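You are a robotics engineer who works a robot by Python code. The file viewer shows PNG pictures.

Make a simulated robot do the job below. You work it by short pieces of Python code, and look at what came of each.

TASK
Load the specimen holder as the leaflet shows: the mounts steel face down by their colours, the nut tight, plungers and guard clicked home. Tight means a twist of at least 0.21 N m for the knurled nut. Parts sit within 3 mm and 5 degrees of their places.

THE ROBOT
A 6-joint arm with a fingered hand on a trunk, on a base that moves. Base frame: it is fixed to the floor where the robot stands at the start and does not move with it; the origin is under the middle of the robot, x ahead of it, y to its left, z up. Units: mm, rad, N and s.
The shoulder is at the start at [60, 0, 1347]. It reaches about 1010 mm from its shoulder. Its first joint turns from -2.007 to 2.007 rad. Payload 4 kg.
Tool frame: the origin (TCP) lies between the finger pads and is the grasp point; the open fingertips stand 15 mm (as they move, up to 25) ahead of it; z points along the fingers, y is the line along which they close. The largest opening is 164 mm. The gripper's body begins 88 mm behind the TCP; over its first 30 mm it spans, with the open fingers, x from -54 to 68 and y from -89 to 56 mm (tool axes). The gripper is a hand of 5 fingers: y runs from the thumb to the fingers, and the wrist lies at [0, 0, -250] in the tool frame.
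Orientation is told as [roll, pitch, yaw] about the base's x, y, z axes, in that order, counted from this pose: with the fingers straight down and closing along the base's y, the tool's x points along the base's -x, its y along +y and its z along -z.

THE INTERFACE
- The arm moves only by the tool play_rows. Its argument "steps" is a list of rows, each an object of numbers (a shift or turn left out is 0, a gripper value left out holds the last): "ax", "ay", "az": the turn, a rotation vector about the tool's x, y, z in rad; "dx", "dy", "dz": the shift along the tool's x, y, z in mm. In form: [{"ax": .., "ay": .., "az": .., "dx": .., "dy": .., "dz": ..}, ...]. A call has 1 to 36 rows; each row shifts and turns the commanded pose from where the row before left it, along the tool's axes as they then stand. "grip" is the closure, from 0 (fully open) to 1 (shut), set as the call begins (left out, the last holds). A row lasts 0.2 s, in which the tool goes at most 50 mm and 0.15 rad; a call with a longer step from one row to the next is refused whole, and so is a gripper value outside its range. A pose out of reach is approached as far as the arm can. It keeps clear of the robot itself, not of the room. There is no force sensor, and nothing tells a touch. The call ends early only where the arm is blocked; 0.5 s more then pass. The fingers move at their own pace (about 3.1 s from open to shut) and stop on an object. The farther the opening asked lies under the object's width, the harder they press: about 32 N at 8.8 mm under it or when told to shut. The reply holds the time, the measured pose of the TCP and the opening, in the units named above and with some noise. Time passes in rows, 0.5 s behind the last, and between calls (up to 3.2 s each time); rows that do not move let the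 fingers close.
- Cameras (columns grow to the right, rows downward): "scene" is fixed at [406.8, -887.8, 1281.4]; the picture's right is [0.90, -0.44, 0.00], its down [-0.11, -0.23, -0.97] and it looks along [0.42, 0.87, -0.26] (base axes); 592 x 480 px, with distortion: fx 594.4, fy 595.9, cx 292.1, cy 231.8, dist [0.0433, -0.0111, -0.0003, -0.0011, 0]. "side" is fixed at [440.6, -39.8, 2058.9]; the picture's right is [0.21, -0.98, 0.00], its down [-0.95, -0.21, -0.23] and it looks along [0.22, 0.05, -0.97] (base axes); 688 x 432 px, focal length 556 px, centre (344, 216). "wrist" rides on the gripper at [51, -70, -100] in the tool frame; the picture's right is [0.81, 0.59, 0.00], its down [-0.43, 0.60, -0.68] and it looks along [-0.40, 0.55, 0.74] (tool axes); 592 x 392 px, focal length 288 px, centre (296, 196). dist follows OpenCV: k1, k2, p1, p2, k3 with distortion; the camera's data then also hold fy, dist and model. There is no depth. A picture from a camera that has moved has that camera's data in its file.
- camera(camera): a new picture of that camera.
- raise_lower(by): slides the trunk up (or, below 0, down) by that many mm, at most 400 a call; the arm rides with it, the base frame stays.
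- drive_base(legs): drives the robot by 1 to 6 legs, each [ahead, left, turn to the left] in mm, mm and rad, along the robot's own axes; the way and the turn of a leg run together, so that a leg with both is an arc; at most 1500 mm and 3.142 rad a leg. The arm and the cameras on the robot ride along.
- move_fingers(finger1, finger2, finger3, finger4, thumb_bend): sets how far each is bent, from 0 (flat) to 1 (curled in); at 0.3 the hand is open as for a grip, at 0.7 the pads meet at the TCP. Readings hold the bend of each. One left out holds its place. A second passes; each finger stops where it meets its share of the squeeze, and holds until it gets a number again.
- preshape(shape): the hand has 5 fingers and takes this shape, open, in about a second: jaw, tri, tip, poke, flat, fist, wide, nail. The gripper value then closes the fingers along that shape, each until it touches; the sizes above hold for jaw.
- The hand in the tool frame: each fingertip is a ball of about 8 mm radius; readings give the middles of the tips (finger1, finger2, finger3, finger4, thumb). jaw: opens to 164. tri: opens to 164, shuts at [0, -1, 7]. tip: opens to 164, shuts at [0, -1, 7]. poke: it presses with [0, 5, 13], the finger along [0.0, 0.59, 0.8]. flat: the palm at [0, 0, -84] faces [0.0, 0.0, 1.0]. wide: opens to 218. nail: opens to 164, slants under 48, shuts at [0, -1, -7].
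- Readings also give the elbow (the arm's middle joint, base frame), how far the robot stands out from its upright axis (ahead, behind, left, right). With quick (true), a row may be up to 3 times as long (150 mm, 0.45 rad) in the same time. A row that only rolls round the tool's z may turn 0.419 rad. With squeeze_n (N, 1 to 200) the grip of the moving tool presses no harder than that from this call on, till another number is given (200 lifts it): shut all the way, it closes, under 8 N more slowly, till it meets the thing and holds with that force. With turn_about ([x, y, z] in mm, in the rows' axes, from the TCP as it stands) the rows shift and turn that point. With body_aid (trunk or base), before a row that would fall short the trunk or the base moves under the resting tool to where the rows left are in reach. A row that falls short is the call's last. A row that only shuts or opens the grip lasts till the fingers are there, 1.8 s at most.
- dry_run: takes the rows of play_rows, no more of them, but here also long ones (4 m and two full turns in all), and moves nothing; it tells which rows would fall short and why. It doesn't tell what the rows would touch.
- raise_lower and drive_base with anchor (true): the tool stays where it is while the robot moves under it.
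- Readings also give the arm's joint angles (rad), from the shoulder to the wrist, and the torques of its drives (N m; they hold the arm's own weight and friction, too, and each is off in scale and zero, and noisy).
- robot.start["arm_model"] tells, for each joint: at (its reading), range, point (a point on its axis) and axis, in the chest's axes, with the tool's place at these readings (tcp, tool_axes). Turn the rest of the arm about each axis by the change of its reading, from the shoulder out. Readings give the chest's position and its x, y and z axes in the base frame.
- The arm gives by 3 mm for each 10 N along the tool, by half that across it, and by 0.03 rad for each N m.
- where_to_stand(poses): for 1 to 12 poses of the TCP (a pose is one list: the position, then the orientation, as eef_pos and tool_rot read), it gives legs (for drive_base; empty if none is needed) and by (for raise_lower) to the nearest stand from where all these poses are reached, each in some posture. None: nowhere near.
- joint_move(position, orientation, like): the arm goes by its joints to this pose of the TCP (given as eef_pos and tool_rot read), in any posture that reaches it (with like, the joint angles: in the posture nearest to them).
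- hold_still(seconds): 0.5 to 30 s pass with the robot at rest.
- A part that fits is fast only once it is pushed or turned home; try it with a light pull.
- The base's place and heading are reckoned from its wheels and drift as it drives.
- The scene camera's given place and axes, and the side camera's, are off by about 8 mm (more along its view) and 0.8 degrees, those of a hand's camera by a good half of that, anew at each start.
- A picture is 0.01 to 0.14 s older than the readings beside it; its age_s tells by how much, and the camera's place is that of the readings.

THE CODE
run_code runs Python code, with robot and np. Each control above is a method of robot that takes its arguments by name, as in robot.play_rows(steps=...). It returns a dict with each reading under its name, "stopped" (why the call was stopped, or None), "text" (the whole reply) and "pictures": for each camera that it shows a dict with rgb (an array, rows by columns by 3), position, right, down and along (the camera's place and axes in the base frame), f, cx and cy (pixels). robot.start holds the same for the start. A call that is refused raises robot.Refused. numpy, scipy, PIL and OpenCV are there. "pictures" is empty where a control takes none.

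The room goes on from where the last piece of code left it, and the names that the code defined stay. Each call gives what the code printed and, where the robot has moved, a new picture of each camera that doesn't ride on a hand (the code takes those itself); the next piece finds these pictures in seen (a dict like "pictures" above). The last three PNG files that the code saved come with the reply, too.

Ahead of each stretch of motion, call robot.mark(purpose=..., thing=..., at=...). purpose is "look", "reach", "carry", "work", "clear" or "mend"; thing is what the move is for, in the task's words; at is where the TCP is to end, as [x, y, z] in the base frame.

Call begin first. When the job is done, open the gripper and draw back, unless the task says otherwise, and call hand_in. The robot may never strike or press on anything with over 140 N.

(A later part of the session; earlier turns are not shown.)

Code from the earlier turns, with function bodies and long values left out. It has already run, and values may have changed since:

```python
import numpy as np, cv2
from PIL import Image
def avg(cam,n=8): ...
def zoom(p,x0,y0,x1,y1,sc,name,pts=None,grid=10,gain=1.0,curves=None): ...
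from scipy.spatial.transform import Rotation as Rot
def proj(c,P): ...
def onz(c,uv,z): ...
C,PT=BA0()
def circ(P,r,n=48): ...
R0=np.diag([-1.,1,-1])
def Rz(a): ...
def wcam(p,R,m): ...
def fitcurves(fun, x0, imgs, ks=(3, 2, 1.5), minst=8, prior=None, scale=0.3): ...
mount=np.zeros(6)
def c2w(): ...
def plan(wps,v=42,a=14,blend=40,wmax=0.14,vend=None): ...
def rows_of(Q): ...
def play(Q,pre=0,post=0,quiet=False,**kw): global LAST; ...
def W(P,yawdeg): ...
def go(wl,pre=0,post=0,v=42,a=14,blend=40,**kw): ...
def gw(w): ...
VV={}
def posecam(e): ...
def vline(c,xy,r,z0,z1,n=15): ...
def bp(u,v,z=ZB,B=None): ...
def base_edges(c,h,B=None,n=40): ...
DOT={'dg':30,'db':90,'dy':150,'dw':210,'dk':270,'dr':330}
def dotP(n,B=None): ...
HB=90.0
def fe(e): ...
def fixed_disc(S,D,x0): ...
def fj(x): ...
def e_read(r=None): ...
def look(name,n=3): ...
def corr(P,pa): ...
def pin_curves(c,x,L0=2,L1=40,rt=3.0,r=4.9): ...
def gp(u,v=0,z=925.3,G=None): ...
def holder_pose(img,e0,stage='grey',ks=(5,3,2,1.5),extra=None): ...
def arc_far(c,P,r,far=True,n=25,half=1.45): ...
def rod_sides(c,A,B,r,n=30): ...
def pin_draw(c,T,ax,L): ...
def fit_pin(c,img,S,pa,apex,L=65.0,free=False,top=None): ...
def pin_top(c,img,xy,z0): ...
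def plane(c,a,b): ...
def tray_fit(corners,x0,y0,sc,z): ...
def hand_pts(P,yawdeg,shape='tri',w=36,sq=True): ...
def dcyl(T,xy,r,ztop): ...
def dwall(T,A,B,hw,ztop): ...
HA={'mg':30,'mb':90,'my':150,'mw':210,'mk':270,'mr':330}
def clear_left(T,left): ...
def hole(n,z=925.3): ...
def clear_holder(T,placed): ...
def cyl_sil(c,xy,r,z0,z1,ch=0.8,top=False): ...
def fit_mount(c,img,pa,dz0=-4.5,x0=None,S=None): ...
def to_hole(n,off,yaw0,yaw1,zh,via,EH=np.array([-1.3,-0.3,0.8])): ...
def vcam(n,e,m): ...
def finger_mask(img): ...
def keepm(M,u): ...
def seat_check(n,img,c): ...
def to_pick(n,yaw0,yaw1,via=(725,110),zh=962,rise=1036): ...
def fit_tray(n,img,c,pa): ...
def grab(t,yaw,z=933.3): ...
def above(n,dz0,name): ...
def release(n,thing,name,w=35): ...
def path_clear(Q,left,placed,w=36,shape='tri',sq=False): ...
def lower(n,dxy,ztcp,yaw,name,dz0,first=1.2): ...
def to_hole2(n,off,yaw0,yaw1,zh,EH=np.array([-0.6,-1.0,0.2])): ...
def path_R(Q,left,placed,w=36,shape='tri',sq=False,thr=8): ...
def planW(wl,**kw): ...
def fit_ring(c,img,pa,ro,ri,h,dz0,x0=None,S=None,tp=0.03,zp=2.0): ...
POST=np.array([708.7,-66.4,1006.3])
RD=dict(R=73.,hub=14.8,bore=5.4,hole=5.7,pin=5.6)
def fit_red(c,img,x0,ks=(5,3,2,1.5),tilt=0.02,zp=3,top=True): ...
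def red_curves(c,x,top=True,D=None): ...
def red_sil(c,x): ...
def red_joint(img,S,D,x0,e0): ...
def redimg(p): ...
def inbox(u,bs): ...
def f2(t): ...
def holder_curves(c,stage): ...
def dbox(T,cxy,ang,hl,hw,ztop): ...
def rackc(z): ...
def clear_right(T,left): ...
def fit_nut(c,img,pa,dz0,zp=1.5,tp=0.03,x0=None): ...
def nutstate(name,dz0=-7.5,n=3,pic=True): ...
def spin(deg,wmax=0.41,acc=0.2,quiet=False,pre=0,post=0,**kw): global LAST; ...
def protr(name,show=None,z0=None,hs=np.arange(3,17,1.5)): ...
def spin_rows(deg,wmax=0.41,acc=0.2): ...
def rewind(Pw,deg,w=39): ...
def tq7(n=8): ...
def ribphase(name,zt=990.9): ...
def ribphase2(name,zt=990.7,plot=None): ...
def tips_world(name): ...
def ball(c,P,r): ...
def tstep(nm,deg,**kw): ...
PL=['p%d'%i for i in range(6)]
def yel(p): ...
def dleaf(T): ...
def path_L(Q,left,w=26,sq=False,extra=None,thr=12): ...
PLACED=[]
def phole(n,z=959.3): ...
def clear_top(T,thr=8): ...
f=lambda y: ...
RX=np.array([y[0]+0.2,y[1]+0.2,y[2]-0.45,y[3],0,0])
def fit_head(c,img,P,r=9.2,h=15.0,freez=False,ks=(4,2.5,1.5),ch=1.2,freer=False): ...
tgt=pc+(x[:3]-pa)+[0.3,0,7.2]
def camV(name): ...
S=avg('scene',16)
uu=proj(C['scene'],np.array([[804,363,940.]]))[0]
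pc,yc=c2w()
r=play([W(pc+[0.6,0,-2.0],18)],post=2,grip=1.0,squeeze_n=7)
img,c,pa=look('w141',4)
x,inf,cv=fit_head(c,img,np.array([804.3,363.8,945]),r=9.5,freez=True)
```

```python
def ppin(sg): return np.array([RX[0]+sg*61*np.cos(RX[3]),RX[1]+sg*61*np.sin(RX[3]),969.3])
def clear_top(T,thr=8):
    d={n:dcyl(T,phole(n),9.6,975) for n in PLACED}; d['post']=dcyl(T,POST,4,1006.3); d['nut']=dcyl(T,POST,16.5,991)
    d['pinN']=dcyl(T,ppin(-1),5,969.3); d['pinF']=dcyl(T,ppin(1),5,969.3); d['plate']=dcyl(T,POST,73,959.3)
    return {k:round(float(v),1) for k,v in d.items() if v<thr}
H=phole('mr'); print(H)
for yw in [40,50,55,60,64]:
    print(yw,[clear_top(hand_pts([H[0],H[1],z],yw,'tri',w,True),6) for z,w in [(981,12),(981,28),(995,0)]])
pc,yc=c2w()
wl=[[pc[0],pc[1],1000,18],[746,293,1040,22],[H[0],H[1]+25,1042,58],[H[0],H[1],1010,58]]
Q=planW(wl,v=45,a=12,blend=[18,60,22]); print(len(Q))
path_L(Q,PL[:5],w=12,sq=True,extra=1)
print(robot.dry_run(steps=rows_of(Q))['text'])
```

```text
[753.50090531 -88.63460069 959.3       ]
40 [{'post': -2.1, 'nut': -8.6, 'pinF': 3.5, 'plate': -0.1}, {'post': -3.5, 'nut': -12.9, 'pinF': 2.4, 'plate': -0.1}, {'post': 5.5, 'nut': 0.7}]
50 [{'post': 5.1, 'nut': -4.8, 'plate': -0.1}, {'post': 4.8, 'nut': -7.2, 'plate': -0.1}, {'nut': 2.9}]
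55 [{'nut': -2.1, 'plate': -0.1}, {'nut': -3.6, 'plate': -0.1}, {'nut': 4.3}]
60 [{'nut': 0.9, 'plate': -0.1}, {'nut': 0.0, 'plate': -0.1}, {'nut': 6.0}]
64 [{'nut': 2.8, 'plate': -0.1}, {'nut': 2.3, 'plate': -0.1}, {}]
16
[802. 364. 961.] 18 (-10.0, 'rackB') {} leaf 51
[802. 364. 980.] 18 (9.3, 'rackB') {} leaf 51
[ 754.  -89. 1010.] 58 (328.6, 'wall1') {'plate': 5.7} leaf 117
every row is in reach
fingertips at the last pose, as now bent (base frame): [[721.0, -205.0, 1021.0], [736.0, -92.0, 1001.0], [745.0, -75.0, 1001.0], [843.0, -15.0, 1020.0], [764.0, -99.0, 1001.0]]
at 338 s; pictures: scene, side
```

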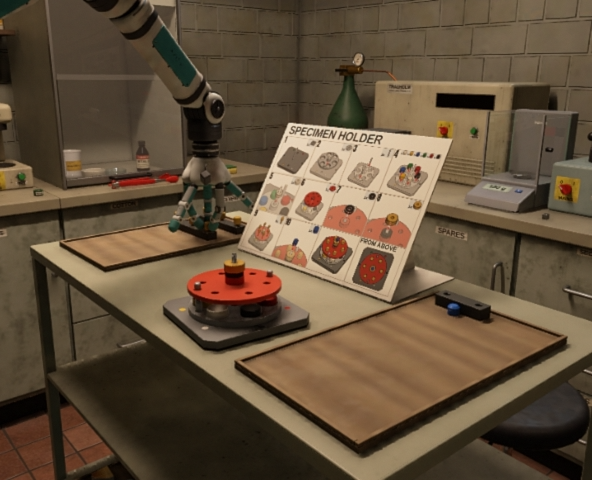

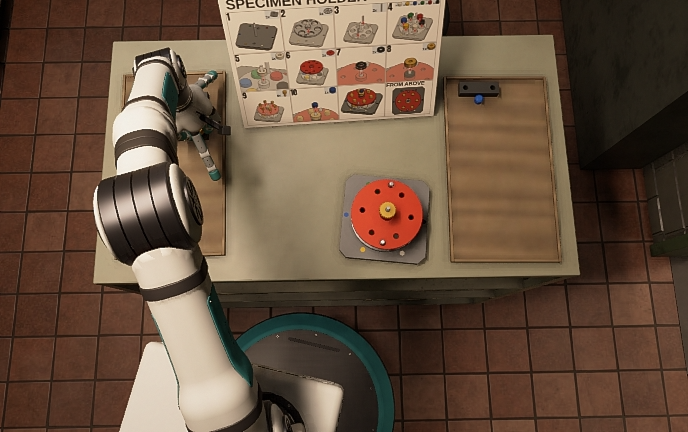

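```python
def clr(n,yw,placed,sq=True):
    global PLACED
    old=PLACED; PLACED=placed; H=phole(n); best=(99,None)
    for z,w in [(980,12),(981,26),(995,0)]:
        d=clear_top(hand_pts([H[0],H[1],z],yw,'tri',w,sq),99); d.pop('plate')
        k=min(d,key=d.get)
        if d[k]<best[0]: best=(d[k],k)
    PLACED=old; return best
def yawlim(P):
    az=np.arctan2(P[1]-51,P[0]-267); return np.degrees(az-1.571-3.0),np.degrees(az-1.571+2.92)
order=['mr','mk','mw','my','mb','mg']
for i,n in enumerate(order):
    lo,hi=yawlim(phole(n)); print(n,round(lo),round(hi))
    for sq in (True,False):
        print('  ',sq,' '.join('%d:%.0f'%(yw,clr(n,yw,order[:i],sq)[0]) for yw in range(-270,70,6) if lo<yw<hi and clr(n,yw,order[:i],sq)[0]>2))
```

```text
mr -278 61
   True -162:5 -156:5
   False -174:3 -168:6 -162:8 -156:5 -30:2
mk -283 57
   True -270:10 -264:6 -258:3 -138:4 -132:8 -126:10 -120:6 -114:3
   False -270:10 -264:6 -258:3 -138:4 -132:8 -126:10 -120:6 -114:3
mw -282 57
   True 
   False -198:4 -192:8 -186:7 -180:4
my -275 64
   True 
   False 
mb -271 68
   True -84:3 60:3
   False -102:4 -96:8 -90:10 -84:6 -78:3 42:4 48:8 54:10 60:6 66:3
mg -272 67
   True 
   False -18:3
at 338 s; pictures: none, as the robot has not moved
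```

```python
for i,n in enumerate(order):
    y0=HA[n]*0+ (np.degrees(RX[3])+HA[n]+180-90)
    y0=(y0+290)%360-290
    print(n,round(y0,1))
    for yw in y0+np.array([-6,-3,0,3,6]):
        PLACED=order[:i]; H=phole(n)
        print('   ',round(yw),[{k:v for k,v in clear_top(hand_pts([H[0],H[1],z],yw,'tri',w,True),6).items() if k!='plate'} for z,w in [(980,11),(981,24),(988,24),(994,0)]])
PLACED=[]
for yw in (61,64,66):
    Qq=plan([W(w[:3],w[3]) for w in [[pc[0],pc[1],1000,18],[746,293,1040,22],[phole('mr')[0],phole('mr')[1]+25,1042,yw],[phole('mr')[0],phole('mr')[1],980,yw]]],v=45,a=12,blend=[18,60,22])
    print(yw,robot.dry_run(steps=rows_of(Qq))['text'][:300])
```

```text
mr 64.0
    58 [{'nut': -0.4}, {'nut': -1.2}, {'nut': -0.9}, {'nut': 4.9}]
    61 [{'nut': 1.4}, {'nut': 0.8}, {'nut': 1.0}, {'nut': 6.0}]
    64 [{'nut': 2.7}, {'nut': 2.3}, {'nut': 2.4}, {}]
    67 [{'nut': 0.9}, {'nut': 0.2}, {'nut': 0.5}, {'nut': 5.7}]
    70 [{'nut': -0.9}, {'nut': -1.9}, {'nut': -1.5}, {'nut': 4.6}]
mk 4.0
    -2 [{'mr': 4.6, 'nut': -0.3}, {'mr': 1.6, 'nut': -1.2}, {'mr': 5.7, 'nut': -0.8}, {'nut': 5.1}]
    1 [{'mr': 5.6, 'nut': 1.5}, {'mr': 2.9, 'nut': 0.9}, {'nut': 1.1}, {}]
    4 [{'nut': 3.1}, {'mr': 4.3, 'nut': 2.7}, {'nut': 2.8}, {}]
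    7 [{'nut': 1.3}, {'mr': 5.9, 'nut': 0.6}, {'nut': 0.8}, {}]
    10 [{'nut': -0.5}, {'nut': -1.5}, {'nut': -1.1}, {'nut': 5.0}]
mw -56.0
    -62 [{'mk': 4.6, 'nut': -0.6}, {'mk': 1.6, 'nut': -1.5}, {'mk': 5.7, 'nut': -1.1}, {'nut': 5.0}]
    -59 [{'mk': 5.6, 'nut': 1.2}, {'mk': 2.9, 'nut': 0.6}, {'nut': 0.8}, {}]
    -56 [{'nut': 3.1}, {'mk': 4.3, 'nut': 2.6}, {'nut': 2.8}, {}]
    -53 [{'nut': 1.5}, {'mk': 5.9, 'nut': 0.9}, {'nut': 1.1}, {}]
    -50 [{'nut': -0.3}, {'nut': -1.2}, {'nut': -0.8}, {'nut': 5.1}]
my -116.0
    -122 [{'mw': 4.6, 'nut': -0.9}, {'mw': 1.6, 'nut': -1.9}, {'mw': 5.7, 'nut': -1.5}, {'nut': 4.6}]
    -119 [{'mw': 5.6, 'nut': 0.9}, {'mw': 2.9, 'nut': 0.2}, {'nut': 0.4}, {'nut': 5.6}]
    -116 [{'nut': 2.7}, {'mw': 4.3, 'nut': 2.3}, {'nut': 2.4}, {}]
    -113 [{'nut': 1.4}, {'mw': 5.9, 'nut': 0.8}, {'nut': 1.0}, {'nut': 6.0}]
    -110 [{'nut': -0.4}, {'nut': -1.3}, {'nut': -0.9}, {'nut': 4.9}]
mb -176.0
    -182 [{'my': 4.6, 'nut': -1.0}, {'my': 1.6, 'nut': -1.9}, {'my': 5.7, 'nut': -1.6}, {'nut': 4.4}]
    -179 [{'my': 5.6, 'nut': 0.8}, {'my': 2.9, 'nut': 0.2}, {'nut': 0.4}, {'nut': 5.5}]
    -176 [{'nut': 2.6}, {'my': 4.3, 'nut': 2.2}, {'nut': 2.3}, {}]
    -173 [{'nut': 1.0}, {'my': 5.9, 'nut': 0.5}, {'nut': 0.7}, {'nut': 5.6}]
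    -170 [{'nut': -0.8}, {'nut': -1.6}, {'nut': -1.3}, {'nut': 4.5}]
mg -236.0
    -242 [{'mb': 4.6, 'nut': -0.8}, {'mb': 1.6, 'nut': -1.6}, {'mb': 5.7, 'nut': -1.3}, {'nut': 4.6}]
    -239 [{'mb': 5.6, 'nut': 1.1}, {'mr': 5.9, 'mb': 2.9, 'nut': 0.5}, {'nut': 0.7}, {'nut': 5.6}]
    -236 [{'nut': 2.6}, {'mr': 4.3, 'mb': 4.3, 'nut': 2.2}, {'nut': 2.3}, {}]
    -233 [{'mr': 5.6, 'nut': 0.8}, {'mr': 2.9, 'mb': 5.9, 'nut': 0.2}, {'nut': 0.4}, {'nut': 5.5}]
    -230 [{'mr': 4.6, 'nut': -1.0}, {'mr': 1.6, 'nut': -1.9}, {'mr': 5.7, 'nut': -1.6}, {'nut': 4.4}]
61 every row is in reach
fingertips at the last pose, as now bent (base frame): [[727.0, -207.0, 991.0], [736.0, -93.0, 972.0], [744.0, -76.0, 972.0], [839.0, -10.0, 990.0], [765.0, -98.0, 972.0]]
64 every row is in reach
fingertips at the last pose, as now bent (base frame): [[733.0, -208.0, 991.0], [736.0, -94.0, 972.0], [743.0, -76.0, 972.0], [835.0, -6.0, 990.0], [765.0, -98.0, 972.0]]
66 every row is in reach
fingertips at the last pose, as now bent (base frame): [[737.0, -208.0, 991.0], [736.0, -94.0, 972.0], [743.0, -77.0, 972.0], [832.0, -3.0, 990.0], [766.0, -97.0, 972.0]]
at 338 s; pictures: scene, side
```

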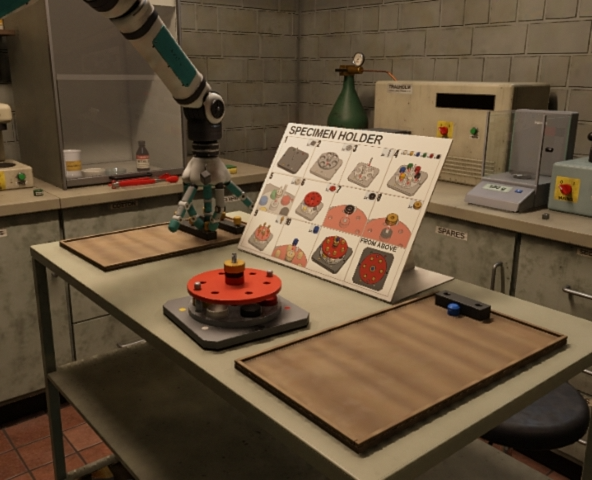

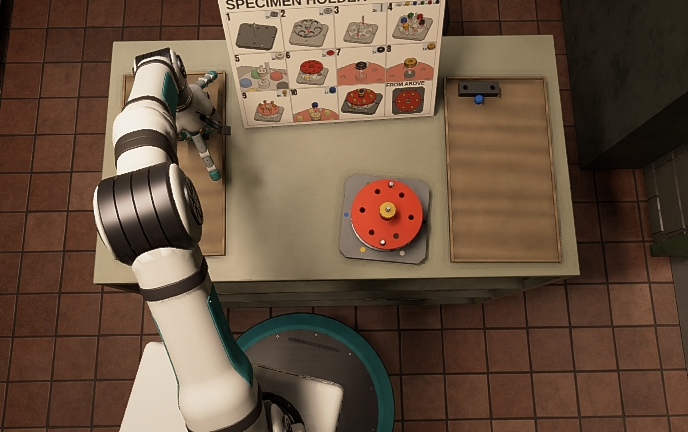

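```python
H=phole('mr'); pc,yc=c2w()
wl=[[pc[0],pc[1],1003,18],[746,293,1040,22],[H[0]-1.5,H[1]+22,1044,64],[H[0]-1.5,H[1]+0.5,1012,64]]
Q=planW(wl,v=45,a=10,blend=[18,60,20]); print(len(Q)); path_L(Q,PL[:5],w=12,sq=True,extra=1)
robot.mark(purpose='carry',thing='brass plunger',at=[float(H[0]),float(H[1]),982.])
r=play(Q); PL.remove('p5'); print(r['fingertips'],r['joint angles'])
img,c,pa=look('w142',6); e,c,pa=holder_pose(img,e_read(),'red'); VV['w142']['e']=e; print(pa)
Image.fromarray(img['rgb']).resize((1184,784),Image.BICUBIC).save('w.png')
zoom(img,240,90,370,220,7,'a.png',curves=red_curves(c,RX,top=False),gain=1.4)
S=avg('scene',12); zoom(S,225,215,305,300,11,'s.png',gain=1.4)
```

```text
17
[802. 364. 960.] 18 (-11.4, 'rackB') {} leaf 51
[802. 364. 975.] 18 (4.4, 'rackB') {} leaf 51
[ 752.  -88. 1012.] 64 (317.9, 'wall1') {'plate': 7.7} leaf 124
t 342.3 rows 17 cmd(w) [ 752.   -88.1 1012. ] 64.0 read-cmd [-1.5  1.5  1. ] [-0.003  0.002] -0.012 w 13.4 tq [-0.11, -18.97, 0.51, -6.53, -0.15, -0.17, 0.22]
[[99.6, -31.3, -0.3], [8.5, 11.3, 6.8], [-9.6, 11.7, 6.2], [-89.3, -29.4, 4.1], [0.5, -14.9, 7.6]] [0.281, 0.543, 0.0, 1.909, -0.002, 0.686, -2.957]
pose e [-1.13 -2.2   0.1 ] [ 0.0011 -0.0035 -0.0212] read [-0.1  1.  -0.3] 0.34
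[ 750.87548358  -90.33177152 1012.09555637]
at 342 s; pictures: scene, side, w.png, a.png, s.png
```

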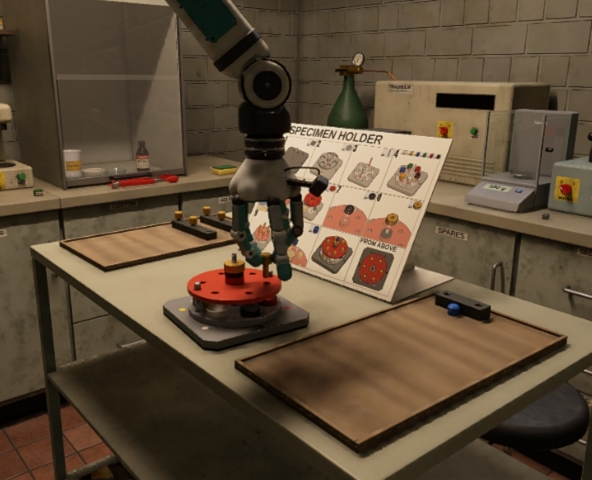

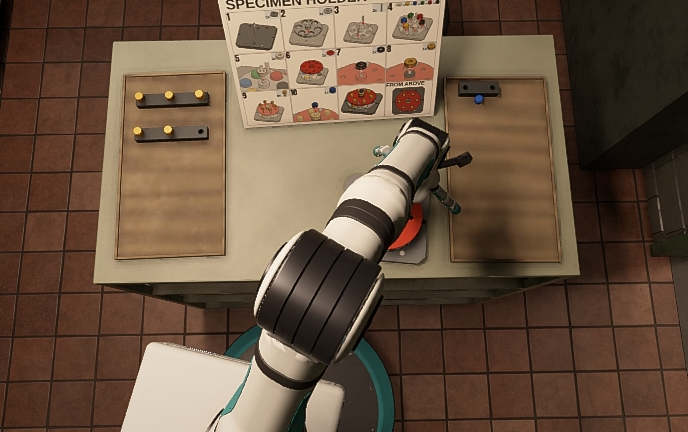

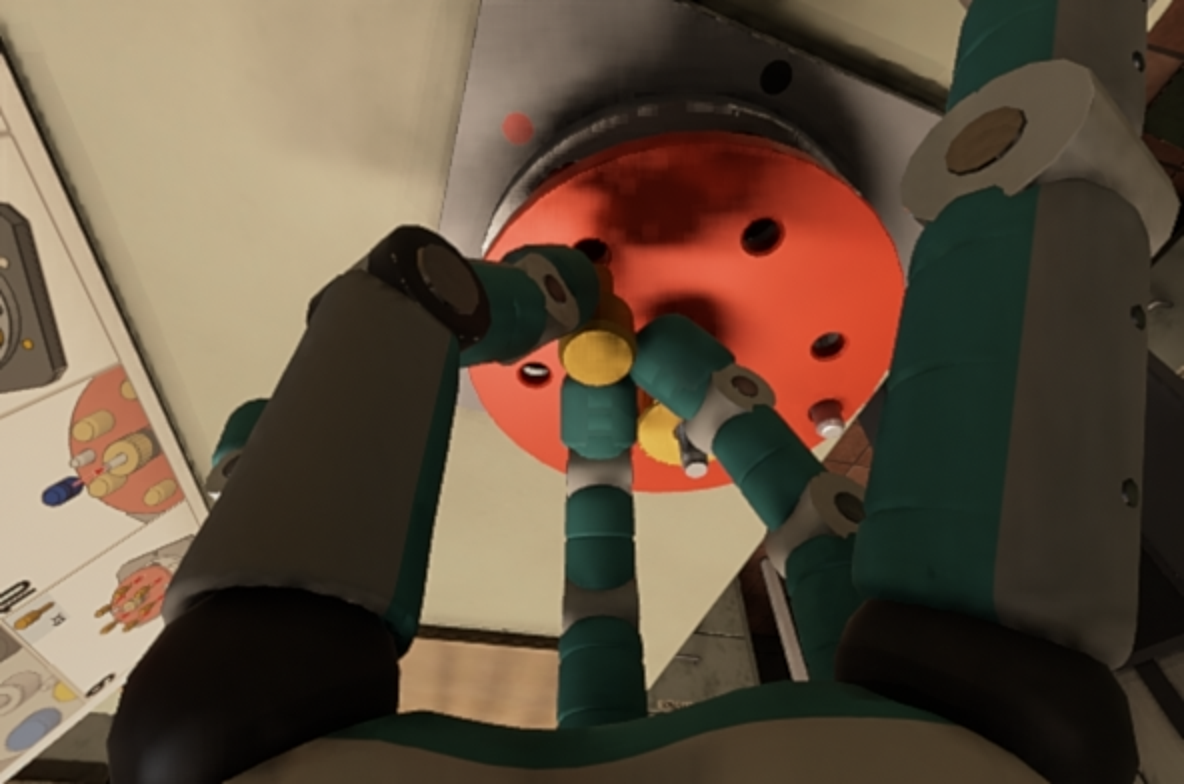

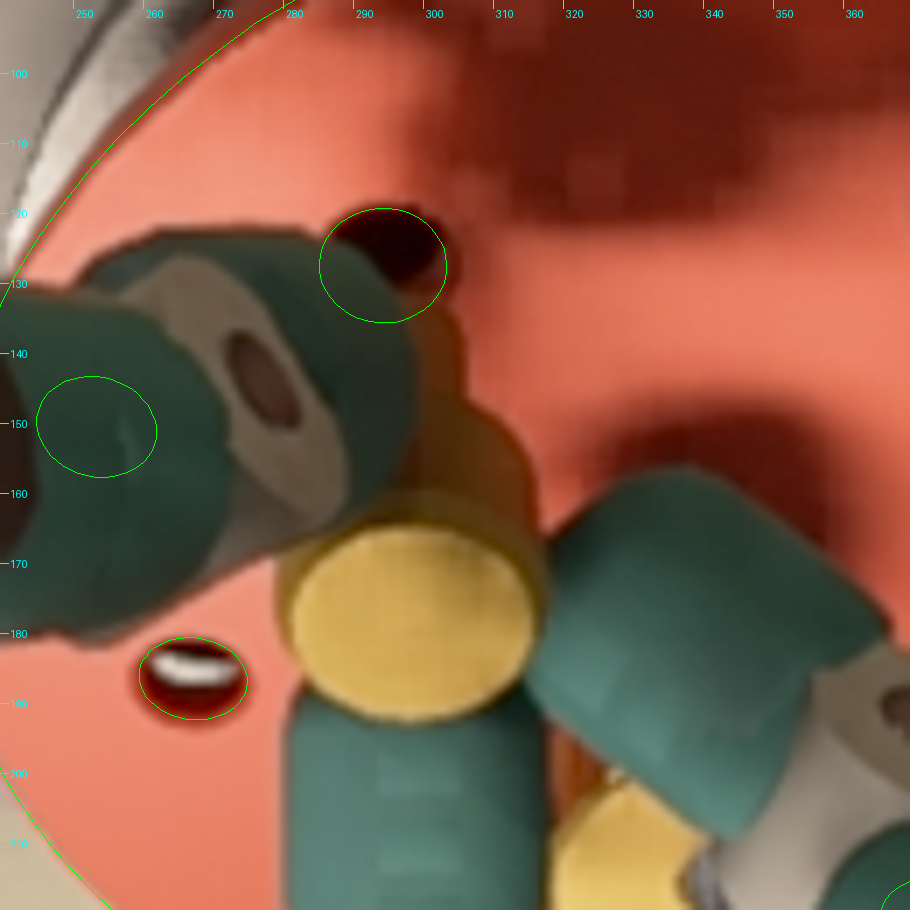

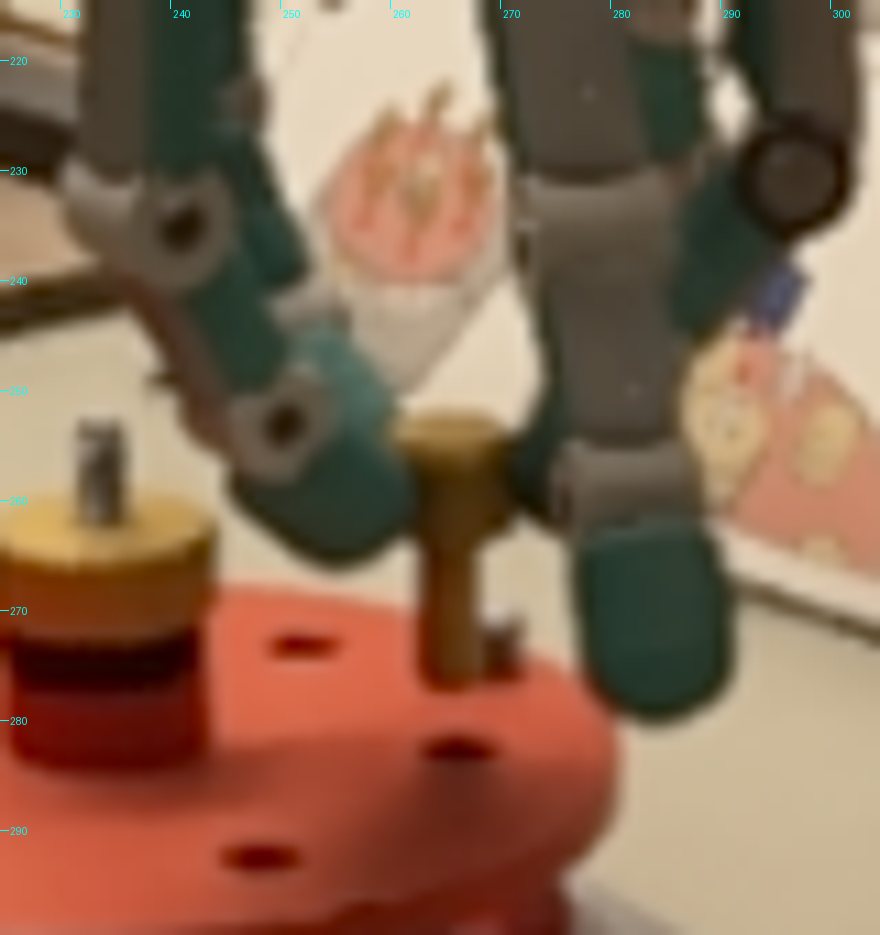

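```python
def maskF(img):
    a=img['rgb'].astype(float); g=(a[...,1]>a[...,0]*1.05+1)
    return cv2.dilate(g.astype(np.uint8),np.ones((7,7),np.uint8))>0
def keepM(uv,M):
    u=np.clip(uv[:,0].round().astype(int),0,M.shape[1]-1); v=np.clip(uv[:,1].round().astype(int),0,M.shape[0]-1); return ~M[v,u]
def redM(img):
    a=img['rgb'].astype(float); g=(a[...,0]>a[...,1]*1.9+8)&(a[...,0]>50)
    return cv2.dilate(g.astype(np.uint8),np.ones((7,7),np.uint8))>0
def pose_red(img,e0,freeplate=False,sig=(3,3,1.5,.003,.003,.02),ks=(5,3,2,1.5),base=True):
    Mr=redM(img); Mf=maskF(img)
    def cur(y):
        c=posecam(y[:6]); X=RX.copy(); X[3]+=y[6]
        L=[proj(c,circ([X[0],X[1],X[2]-0.5],RD['R'],140))]
        for k in range(6):
            n=[q for q in HA if HA[q]==30+60*k][0]
            if n not in PLACED: a=X[3]+np.radians(30+60*k); L.append(proj(c,circ([X[0]+50*np.cos(a),X[1]+50*np.sin(a),X[2]-0.7],RD['hole'],40)))
        B=[proj(c,circ(dotP(n),5.0,64)) for n in DOT]+base_edges(c,HB,n=60) if base else []
        return L,B
    y0=np.r_[e0,0]; L,B=cur(y0)
    K=[~keepM(u,Mr)&keepM(u,Mf) for u in L]+[keepM(u,Mf) for u in B]
    f=lambda y:[(0,u,k,None) for u,k in zip(sum(cur(y),[]),K)]
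    y,inf=fitcurves(f,y0,[img],ks=ks,minst=6,prior=lambda y:(y-y0)/np.r_[sig,0.1 if freeplate else 1e-4])
    e=y[:6]; print('pose e',e[:3].round(2),e[3:].round(4),'read',e0[:3].round(1),'plate angle',np.degrees(RX[3]+y[6]).round(2),inf['med'],inf['n'])
    return e,posecam(e),c2w()[0]+e[:3],sum(cur(y),[])
e0=e.copy()
e,c,pa,cv=pose_red(img,e0)
e,c,pa,cv=pose_red(img,e,freeplate=True)
e2,c2,pa2,cv2_=pose_red(img,e,base=False); print(pa,pa2)
zoom(img,210,0,480,260,4,'a.png',curves=cv,gain=1.4)
```

```text
pose e [-1.06 -2.22  0.12] [ 0.0014 -0.0027 -0.0206] read [-1.1 -2.2  0.1] plate angle 4.05 0.27 532
pose e [-1.04 -2.23  0.13] [ 0.0014 -0.0025 -0.0208] read [-1.1 -2.2  0.1] plate angle 3.98 0.26 536
pose e [-0.82 -2.32  0.11] [ 0.0016  0.0001 -0.0196] read [-1.  -2.2  0.1] plate angle 4.05 0.32 240
[ 750.96044486  -90.36277453 1012.12699315] [ 751.1856694   -90.45358434 1012.11432203]
at 342 s; pictures: a.png
```

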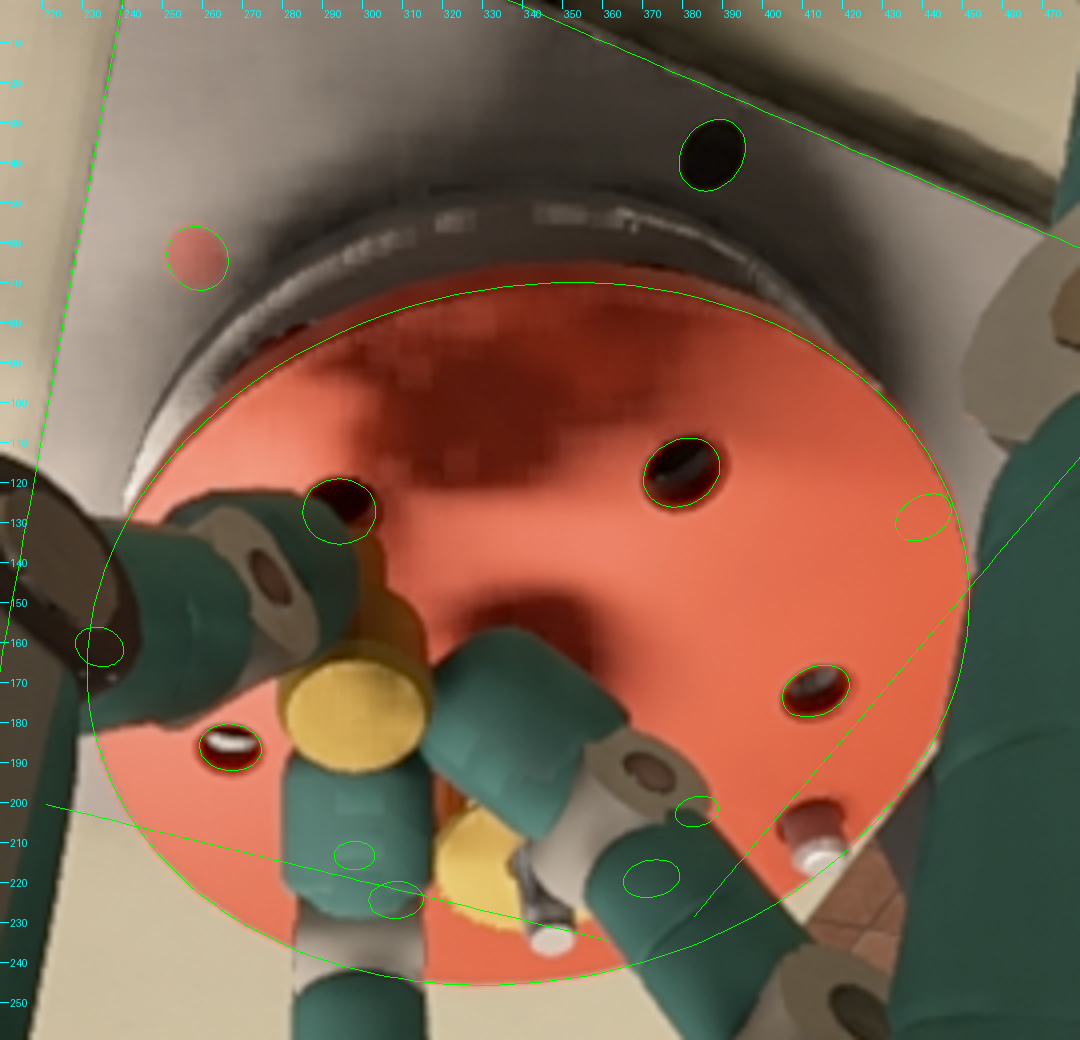

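```python
PD=dict(rt=8.0,r=9.5,h=15.0,rs=4.8,L=38.0)
def pl_frame(c,x):
    M=Rot.from_rotvec([x[3],x[4],0]).as_matrix(); cc=dict(c); cc['R']=M.T@c['R']; cc['t']=M.T@(c['t']-np.array(x[:3])); return cc,M
def pl_curves(c,x,D,scene=False,tip=True):
    cc,M=pl_frame(c,x); o=np.zeros(2)
    L=[]
    if not scene: L.append(proj(cc,circ([0,0,0],D['rt'],48)))
    else: L.append(arc_far(cc,np.array([0,0,0.]),D['rt'],True,15,1.0))
    L+=vline(cc,o,D['r'],-D['h']+1.5,-2.5,12)+[arc_far(cc,np.array([0,0,-D['h']+0.5]),D['r']-0.1,False,40,1.5)]
    if tip: L+=vline(cc,o,D['rs'],-D['L']+2,-D['h']-(4 if scene else 12),16)+[arc_far(cc,np.array([0,0,-D['L']+0.6]),D['rs']-0.4,False,20,1.3 if not scene else 0.9)]
    return L
def fit_pl(c,img,x0,S=None,free=(),tip=True,ks=(3,2,1.5),tp=0.08,zp=2.0):
    Mf=maskF(img); Ms=maskF(S)&False if S is not None else None
    def DD(y): D=dict(PD); D.update({k:v for k,v in zip(free,y[5:])}); return D
    y0=np.r_[x0,[PD[k] for k in free]]
    Mf=cv2.erode(Mf.astype(np.uint8),np.ones((3,3),np.uint8))>0
    def f(y):
        out=[(0,u,None if i==0 else keepM(u,Mf),None) for i,u in enumerate(pl_curves(c,y,DD(y),tip=tip))]
        if S is not None:
            L=pl_curves(C['scene'],y,DD(y),True,tip); out+=[(1,u,None,None) for u in [L[0]]+L[4:]]
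        return out
    y,inf=fitcurves(f,y0,[img]+([S] if S is not None else []),ks=ks,minst=5,prior=lambda y:np.r_[(y[:2]-y0[:2])/4,(y[2]-y0[2])/zp,y[3:5]/tp,(y[5:]-y0[5:])/1.5])
    D=DD(y); ax=Rot.from_rotvec([y[3],y[4],0]).as_matrix()[:,2]; T=y[:3]-D['L']*ax
    print('top',y[:3].round(2),'lean(top-tip)/L',ax[:2].round(3),'tip',T.round(2),{k:round(D[k],2) for k in free},inf['med'])
    return y[:5],T,pl_curves(c,y,D,tip=tip),pl_curves(C['scene'],y,D,True,tip)
top=onz(c,np.array([298.5,178.5]),pa[2]-5); print(top-pa)
x,T,cv,cs=fit_pl(c,img,np.r_[top,0,0],S,free=('rt','h','rs','L'))
print('top-pa',(x[:3]-pa).round(2),'tip-hole',(T-H).round(2))
zoom(img,260,105,340,205,9,'a.png',curves=cv,gain=1.8); zoom(S,250,245,285,290,20,'s.png',gain=1.6,curves=cs+[proj(C['scene'],circ(H,5.9))])
```

```text
[ 0.76239679  0.06489418 -5.        ]
top [ 751.38  -89.45 1006.5 ] lean(top-tip)/L [-0.003 -0.007] tip [751.5  -89.16 968.47] {'rt': np.float64(8.19), 'h': np.float64(15.35), 'rs': np.float64(4.72), 'L': np.float64(38.04)} 0.1
top-pa [ 0.42  0.92 -5.62] tip-hole [-2.   -0.53  9.17]
at 342 s; pictures: a.png, s.png
```

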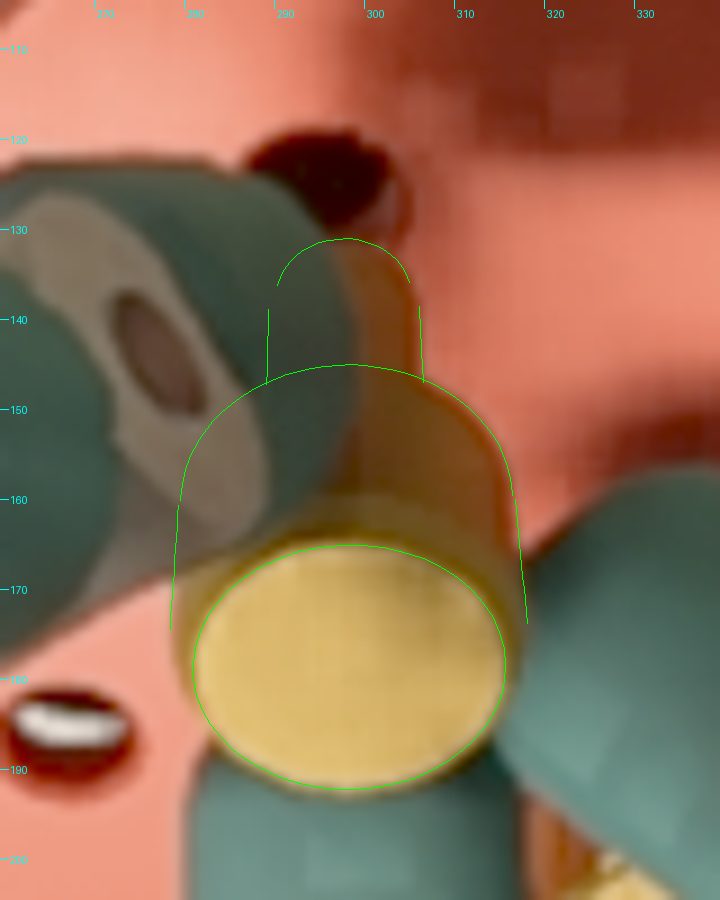

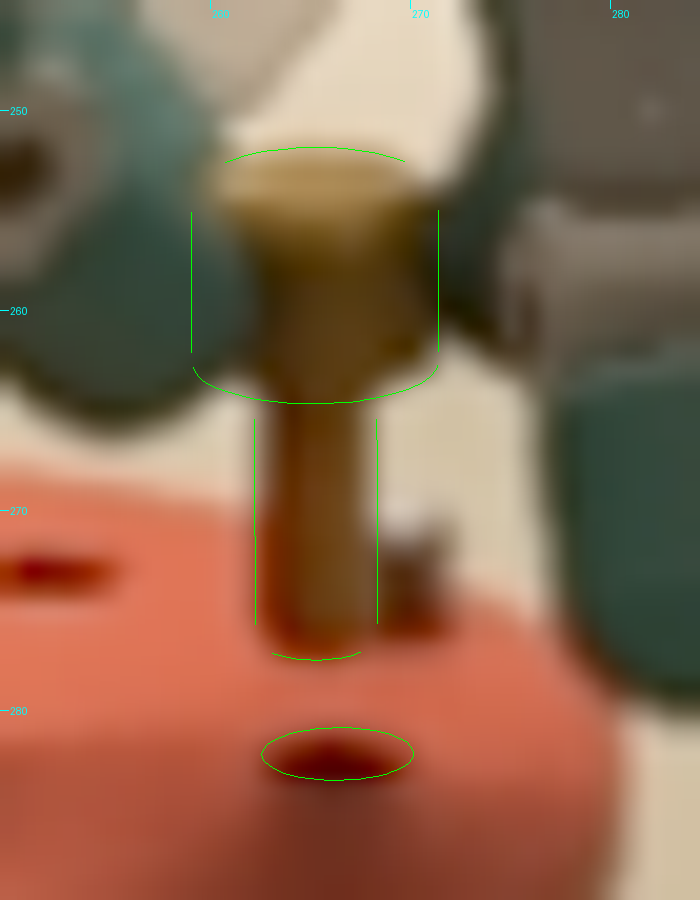

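```python
PD.update(rt=8.2,h=15.3,rs=4.72,L=38.0)
pc,yc=c2w(); d=H-T
r=go([[pc[0]+d[0],pc[1]+d[1],pc[2]-5,64],[pc[0]+d[0],pc[1]+d[1],pc[2]-19,64]],v=5,a=3,blend=1.5)
print(r['fingertips'])
rel=x[:3]-pa
img,c,pa=look('w143',5); e0=e_read(); e0[:2]+=[-1,-3.2]; e0[5]=-0.02
e,c,pa,cv=pose_red(img,e0); VV['w143']['e']=e
S=avg('scene',10)
x,T,cv,cs=fit_pl(c,img,np.r_[pa+rel,0,0],None,tip=False,zp=1)
print('pa',pa.round(2),'top-pa',(x[:3]-pa).round(2),'top-hole',(x[:3]-H).round(2))
zoom(img,240,105,370,235,7,'a.png',curves=cv,gain=1.8); zoom(S,225,235,305,305,12,'s.png',gain=1.6)
```

```text
t 343.8 rows 6 cmd(w) [754.  -87.6 993. ] 64.0 read-cmd [-4.6  0.8 -0.4] [-0.004  0.002] -0.012 w 13.4 tq [-0.35, -18.1, 0.52, -4.75, -0.08, 0.36, 0.22]
[[99.6, -31.3, -0.3], [8.5, 11.3, 6.8], [-9.6, 11.7, 6.2], [-89.3, -29.4, 4.1], [0.5, -14.9, 7.6]]
pose e [-2.45 -1.72 -0.74] [-0.0016 -0.0013 -0.0194] read [-4.2 -2.9 -1.7] plate angle 4.05 0.21 442
top [751.86 -88.28 986.65] lean(top-tip)/L [-0.039  0.014] tip [753.34 -88.81 948.68] {} 0.16
pa [751.56 -89.33 992.26] top-pa [ 0.3   1.05 -5.61] top-hole [-1.64  0.35 27.35]
at 344 s; pictures: scene, side, a.png, s.png
```

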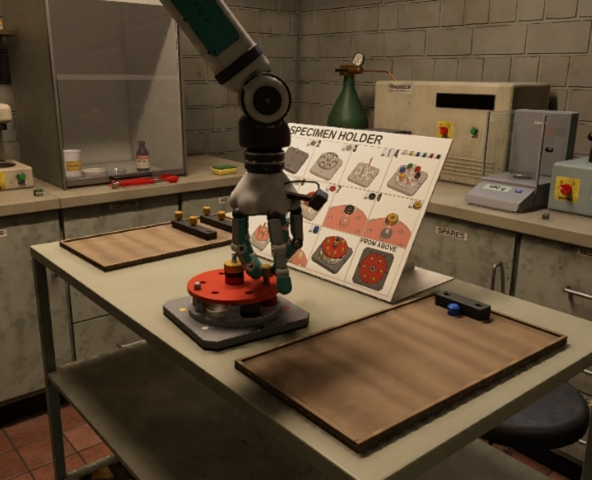

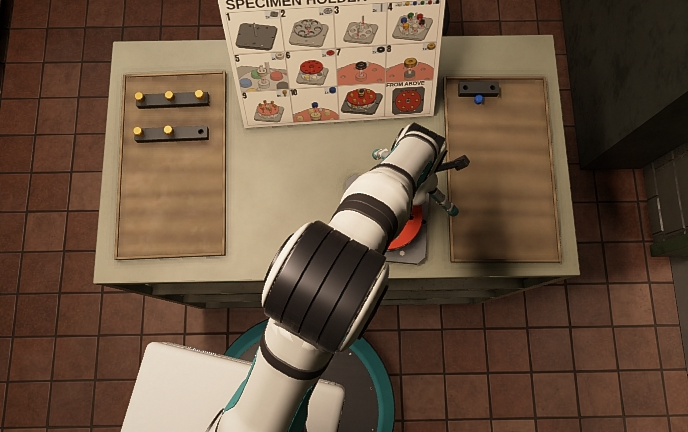

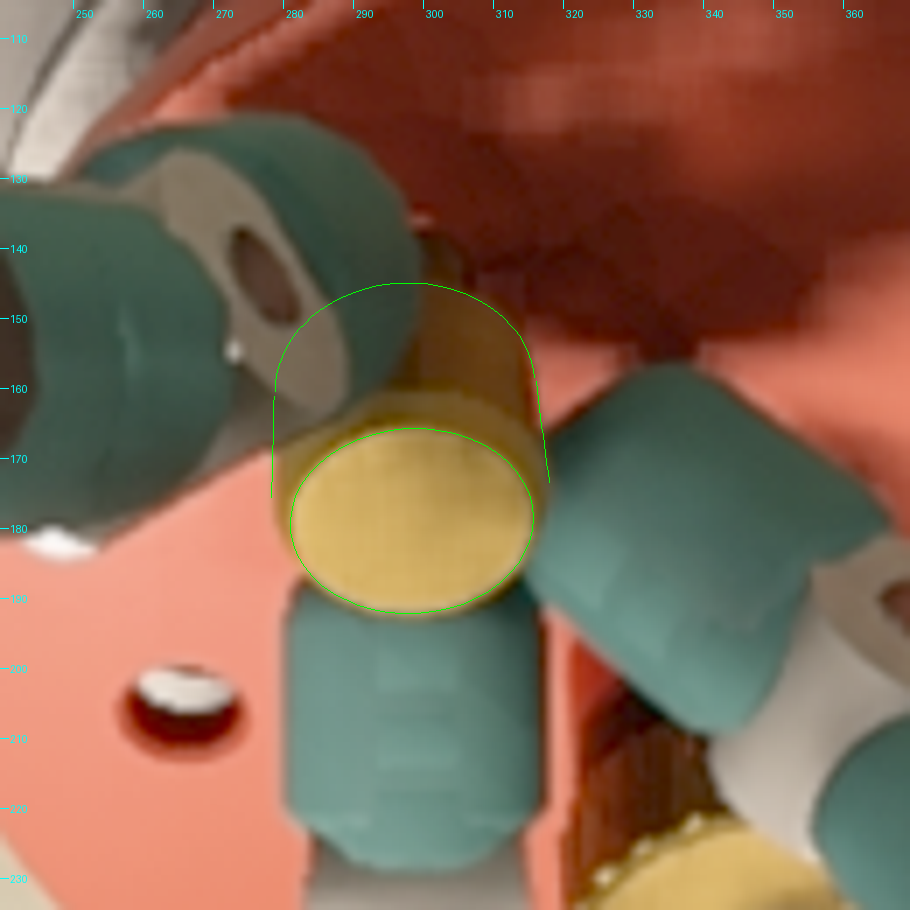

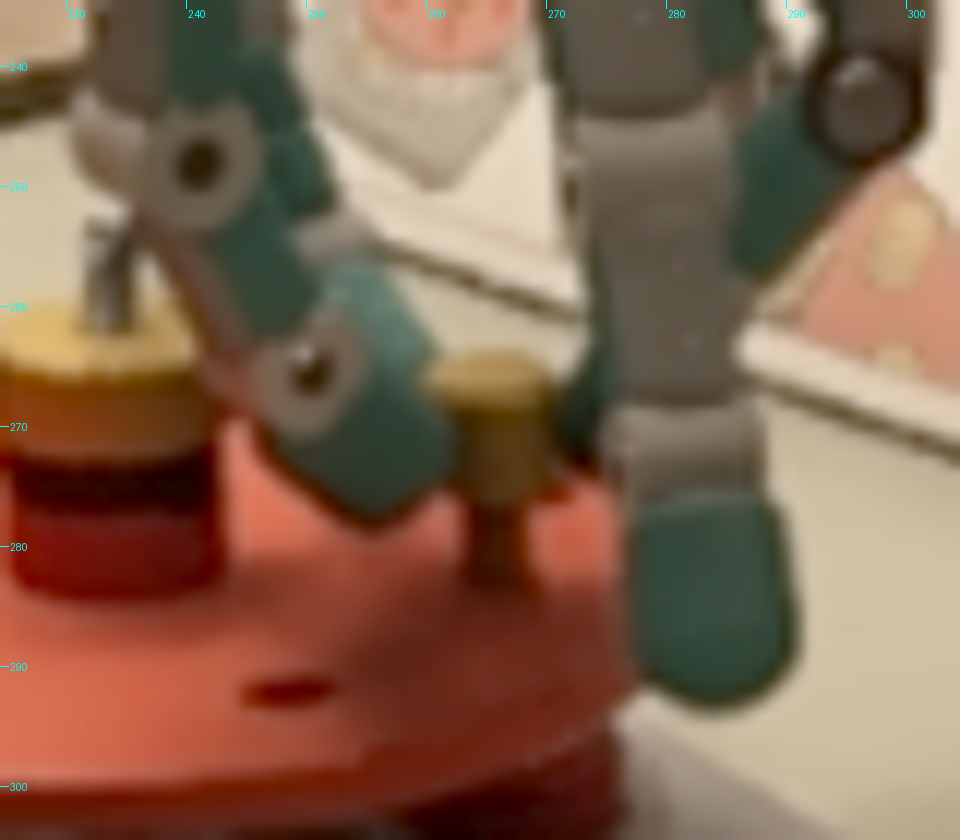

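```python
def plstate(name,n,rel,e_off=(-1,-3.2),show=True):
    H=phole(n); img,c,pa=look(name,5); e0=e_read(); e0[:2]+=e_off; e0[5]=-0.015
    e,c,pa,cv=pose_red(img,e0); VV[name]['e']=e
    x,T,cv,cs=fit_pl(c,img,np.r_[pa+rel,0,0],None,tip=False,zp=3)
    print('pa',pa.round(2),'pa-hole',(pa-H).round(2),'top-pa',(x[:3]-pa).round(2),'top-hole',(x[:3]-H).round(2))
    if show:
        S=avg('scene',10); u=proj(C['scene'],H[None])[0].astype(int)
        zoom(img,240,105,370,235,6,'a.png',curves=cv,gain=1.8); zoom(S,u[0]-35,u[1]-38,u[0]+35,u[1]+22,13,'s.png',gain=1.6,curves=pl_curves(C['scene'],x,PD,True,False))
    return img,c,pa,x
pc,yc=c2w()
robot.mark(purpose='work',thing='brass plunger',at=[float(H[0]),float(H[1]),982.])
r=go([[pc[0]+1.5,pc[1]-0.2,pc[2]-3,64],[pc[0]+1.5,pc[1]-0.2,pc[2]-9.5,64]],v=3.5,a=2.5,blend=1)
print(r['fingertips'])
img,c,pa,x=plstate('w144','mr',rel,e_off=(1,-2))
```

```text
t 345.1 rows 4 cmd(w) [755.5 -87.8 983.5] 64.0 read-cmd [-3.4  2.1 -0.1] [-0.003  0.002] -0.012 w 14.1 tq [-0.36, -19.16, 0.51, -5.74, 0.01, -0.02, 0.21]
[[100.4, -32.7, -0.5], [8.5, 11.3, 6.8], [-9.7, 13.5, 6.8], [-91.9, -29.7, 2.9], [0.5, -14.9, 7.6]]
pose e [-2.45 -0.7  -0.11] [-0.0019 -0.0021 -0.0193] read [-1.  -0.4 -1.4] plate angle 4.05 0.23 448
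top [753.41 -87.45 978.03] lean(top-tip)/L [0.009 0.039] tip [753.05 -88.93 940.06] {} 0.13
pa [753.05 -88.51 983.39] pa-hole [-0.45  0.13 24.09] top-pa [ 0.36  1.06 -5.36] top-hole [-0.09  1.19 18.73]
at 345 s; pictures: scene, side, a.png, s.png
```

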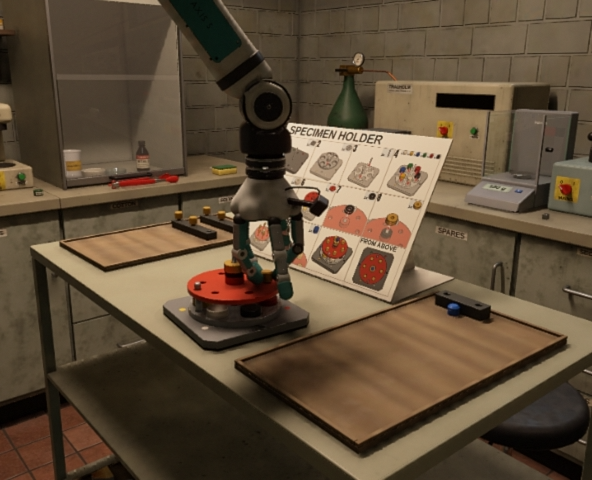

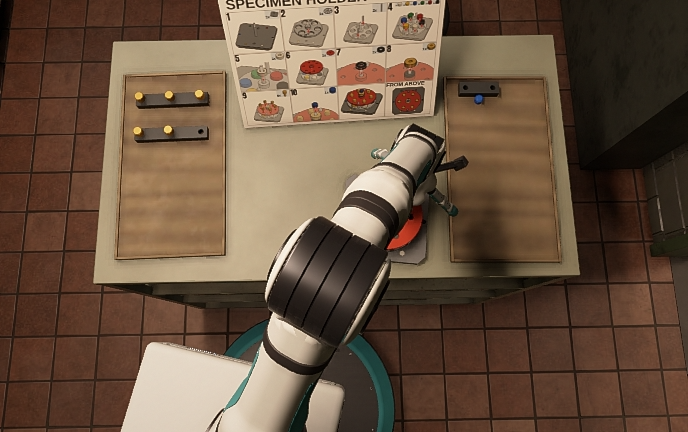

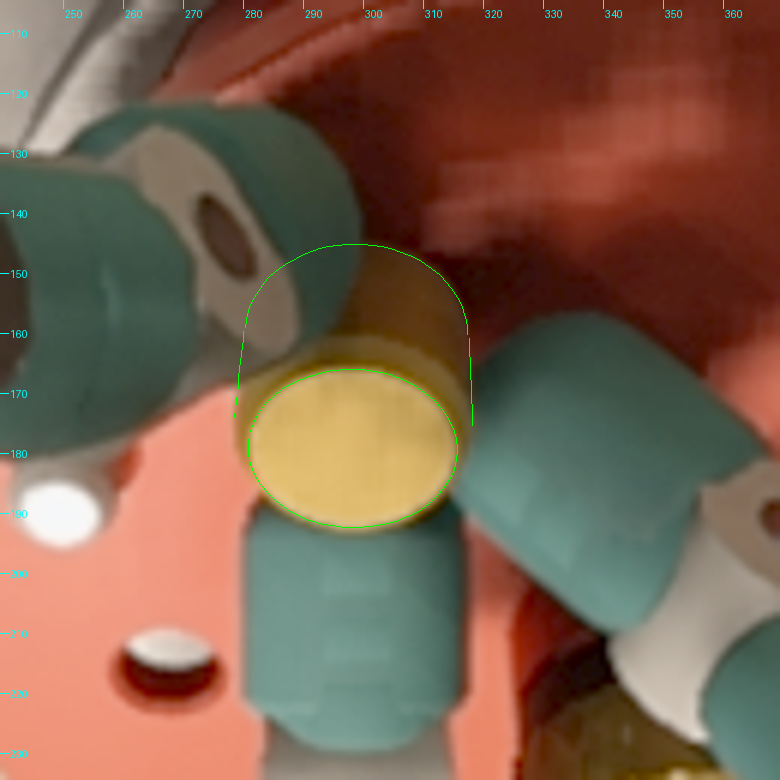

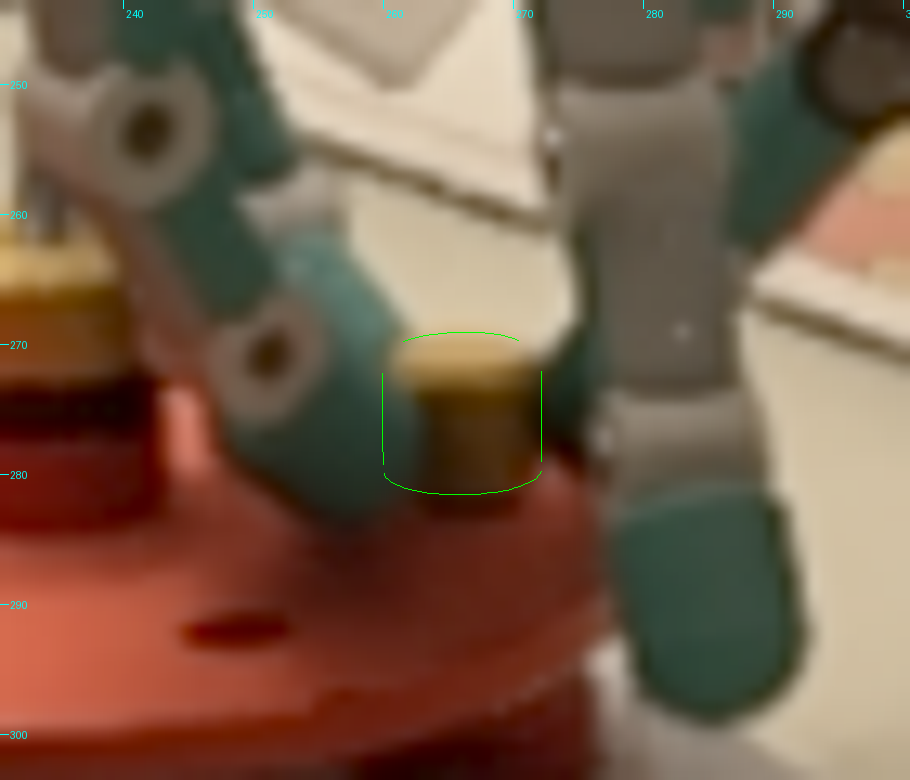

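```python
pc,yc=c2w()
r=play([W(pc+[0.1,-0.5,-1.0],64),W(pc+[0.2,-0.9,-2.5],64),W(pc+[0.2,-0.9,-4.0],64)],squeeze_n=11)
print(r['fingertips'],r['bend'])
img,c,pa,x=plstate('w145','mr',rel,e_off=(0,-2.5))
```

```text
t 346.2 rows 3 cmd(w) [755.7 -88.7 979.5] 64.0 read-cmd [-3.1  1.7  2. ] [-0.003  0.   ] -0.012 w 14.1 tq [0.61, -17.58, 0.62, -5.83, -0.17, -0.1, 0.13]
[[98.2, -31.8, 0.6], [10.0, 12.4, 6.7], [-10.3, 11.7, 6.5], [-90.1, -28.9, 4.2], [0.5, -14.9, 7.6]] [0.2, 0.67, 0.66, 0.27, 0.66]
pose e [-2.4  -0.97  1.18] [-0.0022 -0.0035 -0.0199] read [-1.7 -1.3  0.7] plate angle 4.05 0.19 453
top [753.71 -88.41 975.26] lean(top-tip)/L [-0.007  0.012] tip [753.97 -88.87 937.26] {} 0.13
pa [753.3  -89.68 980.68] pa-hole [-0.2  -1.05 21.38] top-pa [ 0.41  1.27 -5.42] top-hole [ 0.21  0.23 15.96]
at 346 s; pictures: scene, side, a.png, s.png
```

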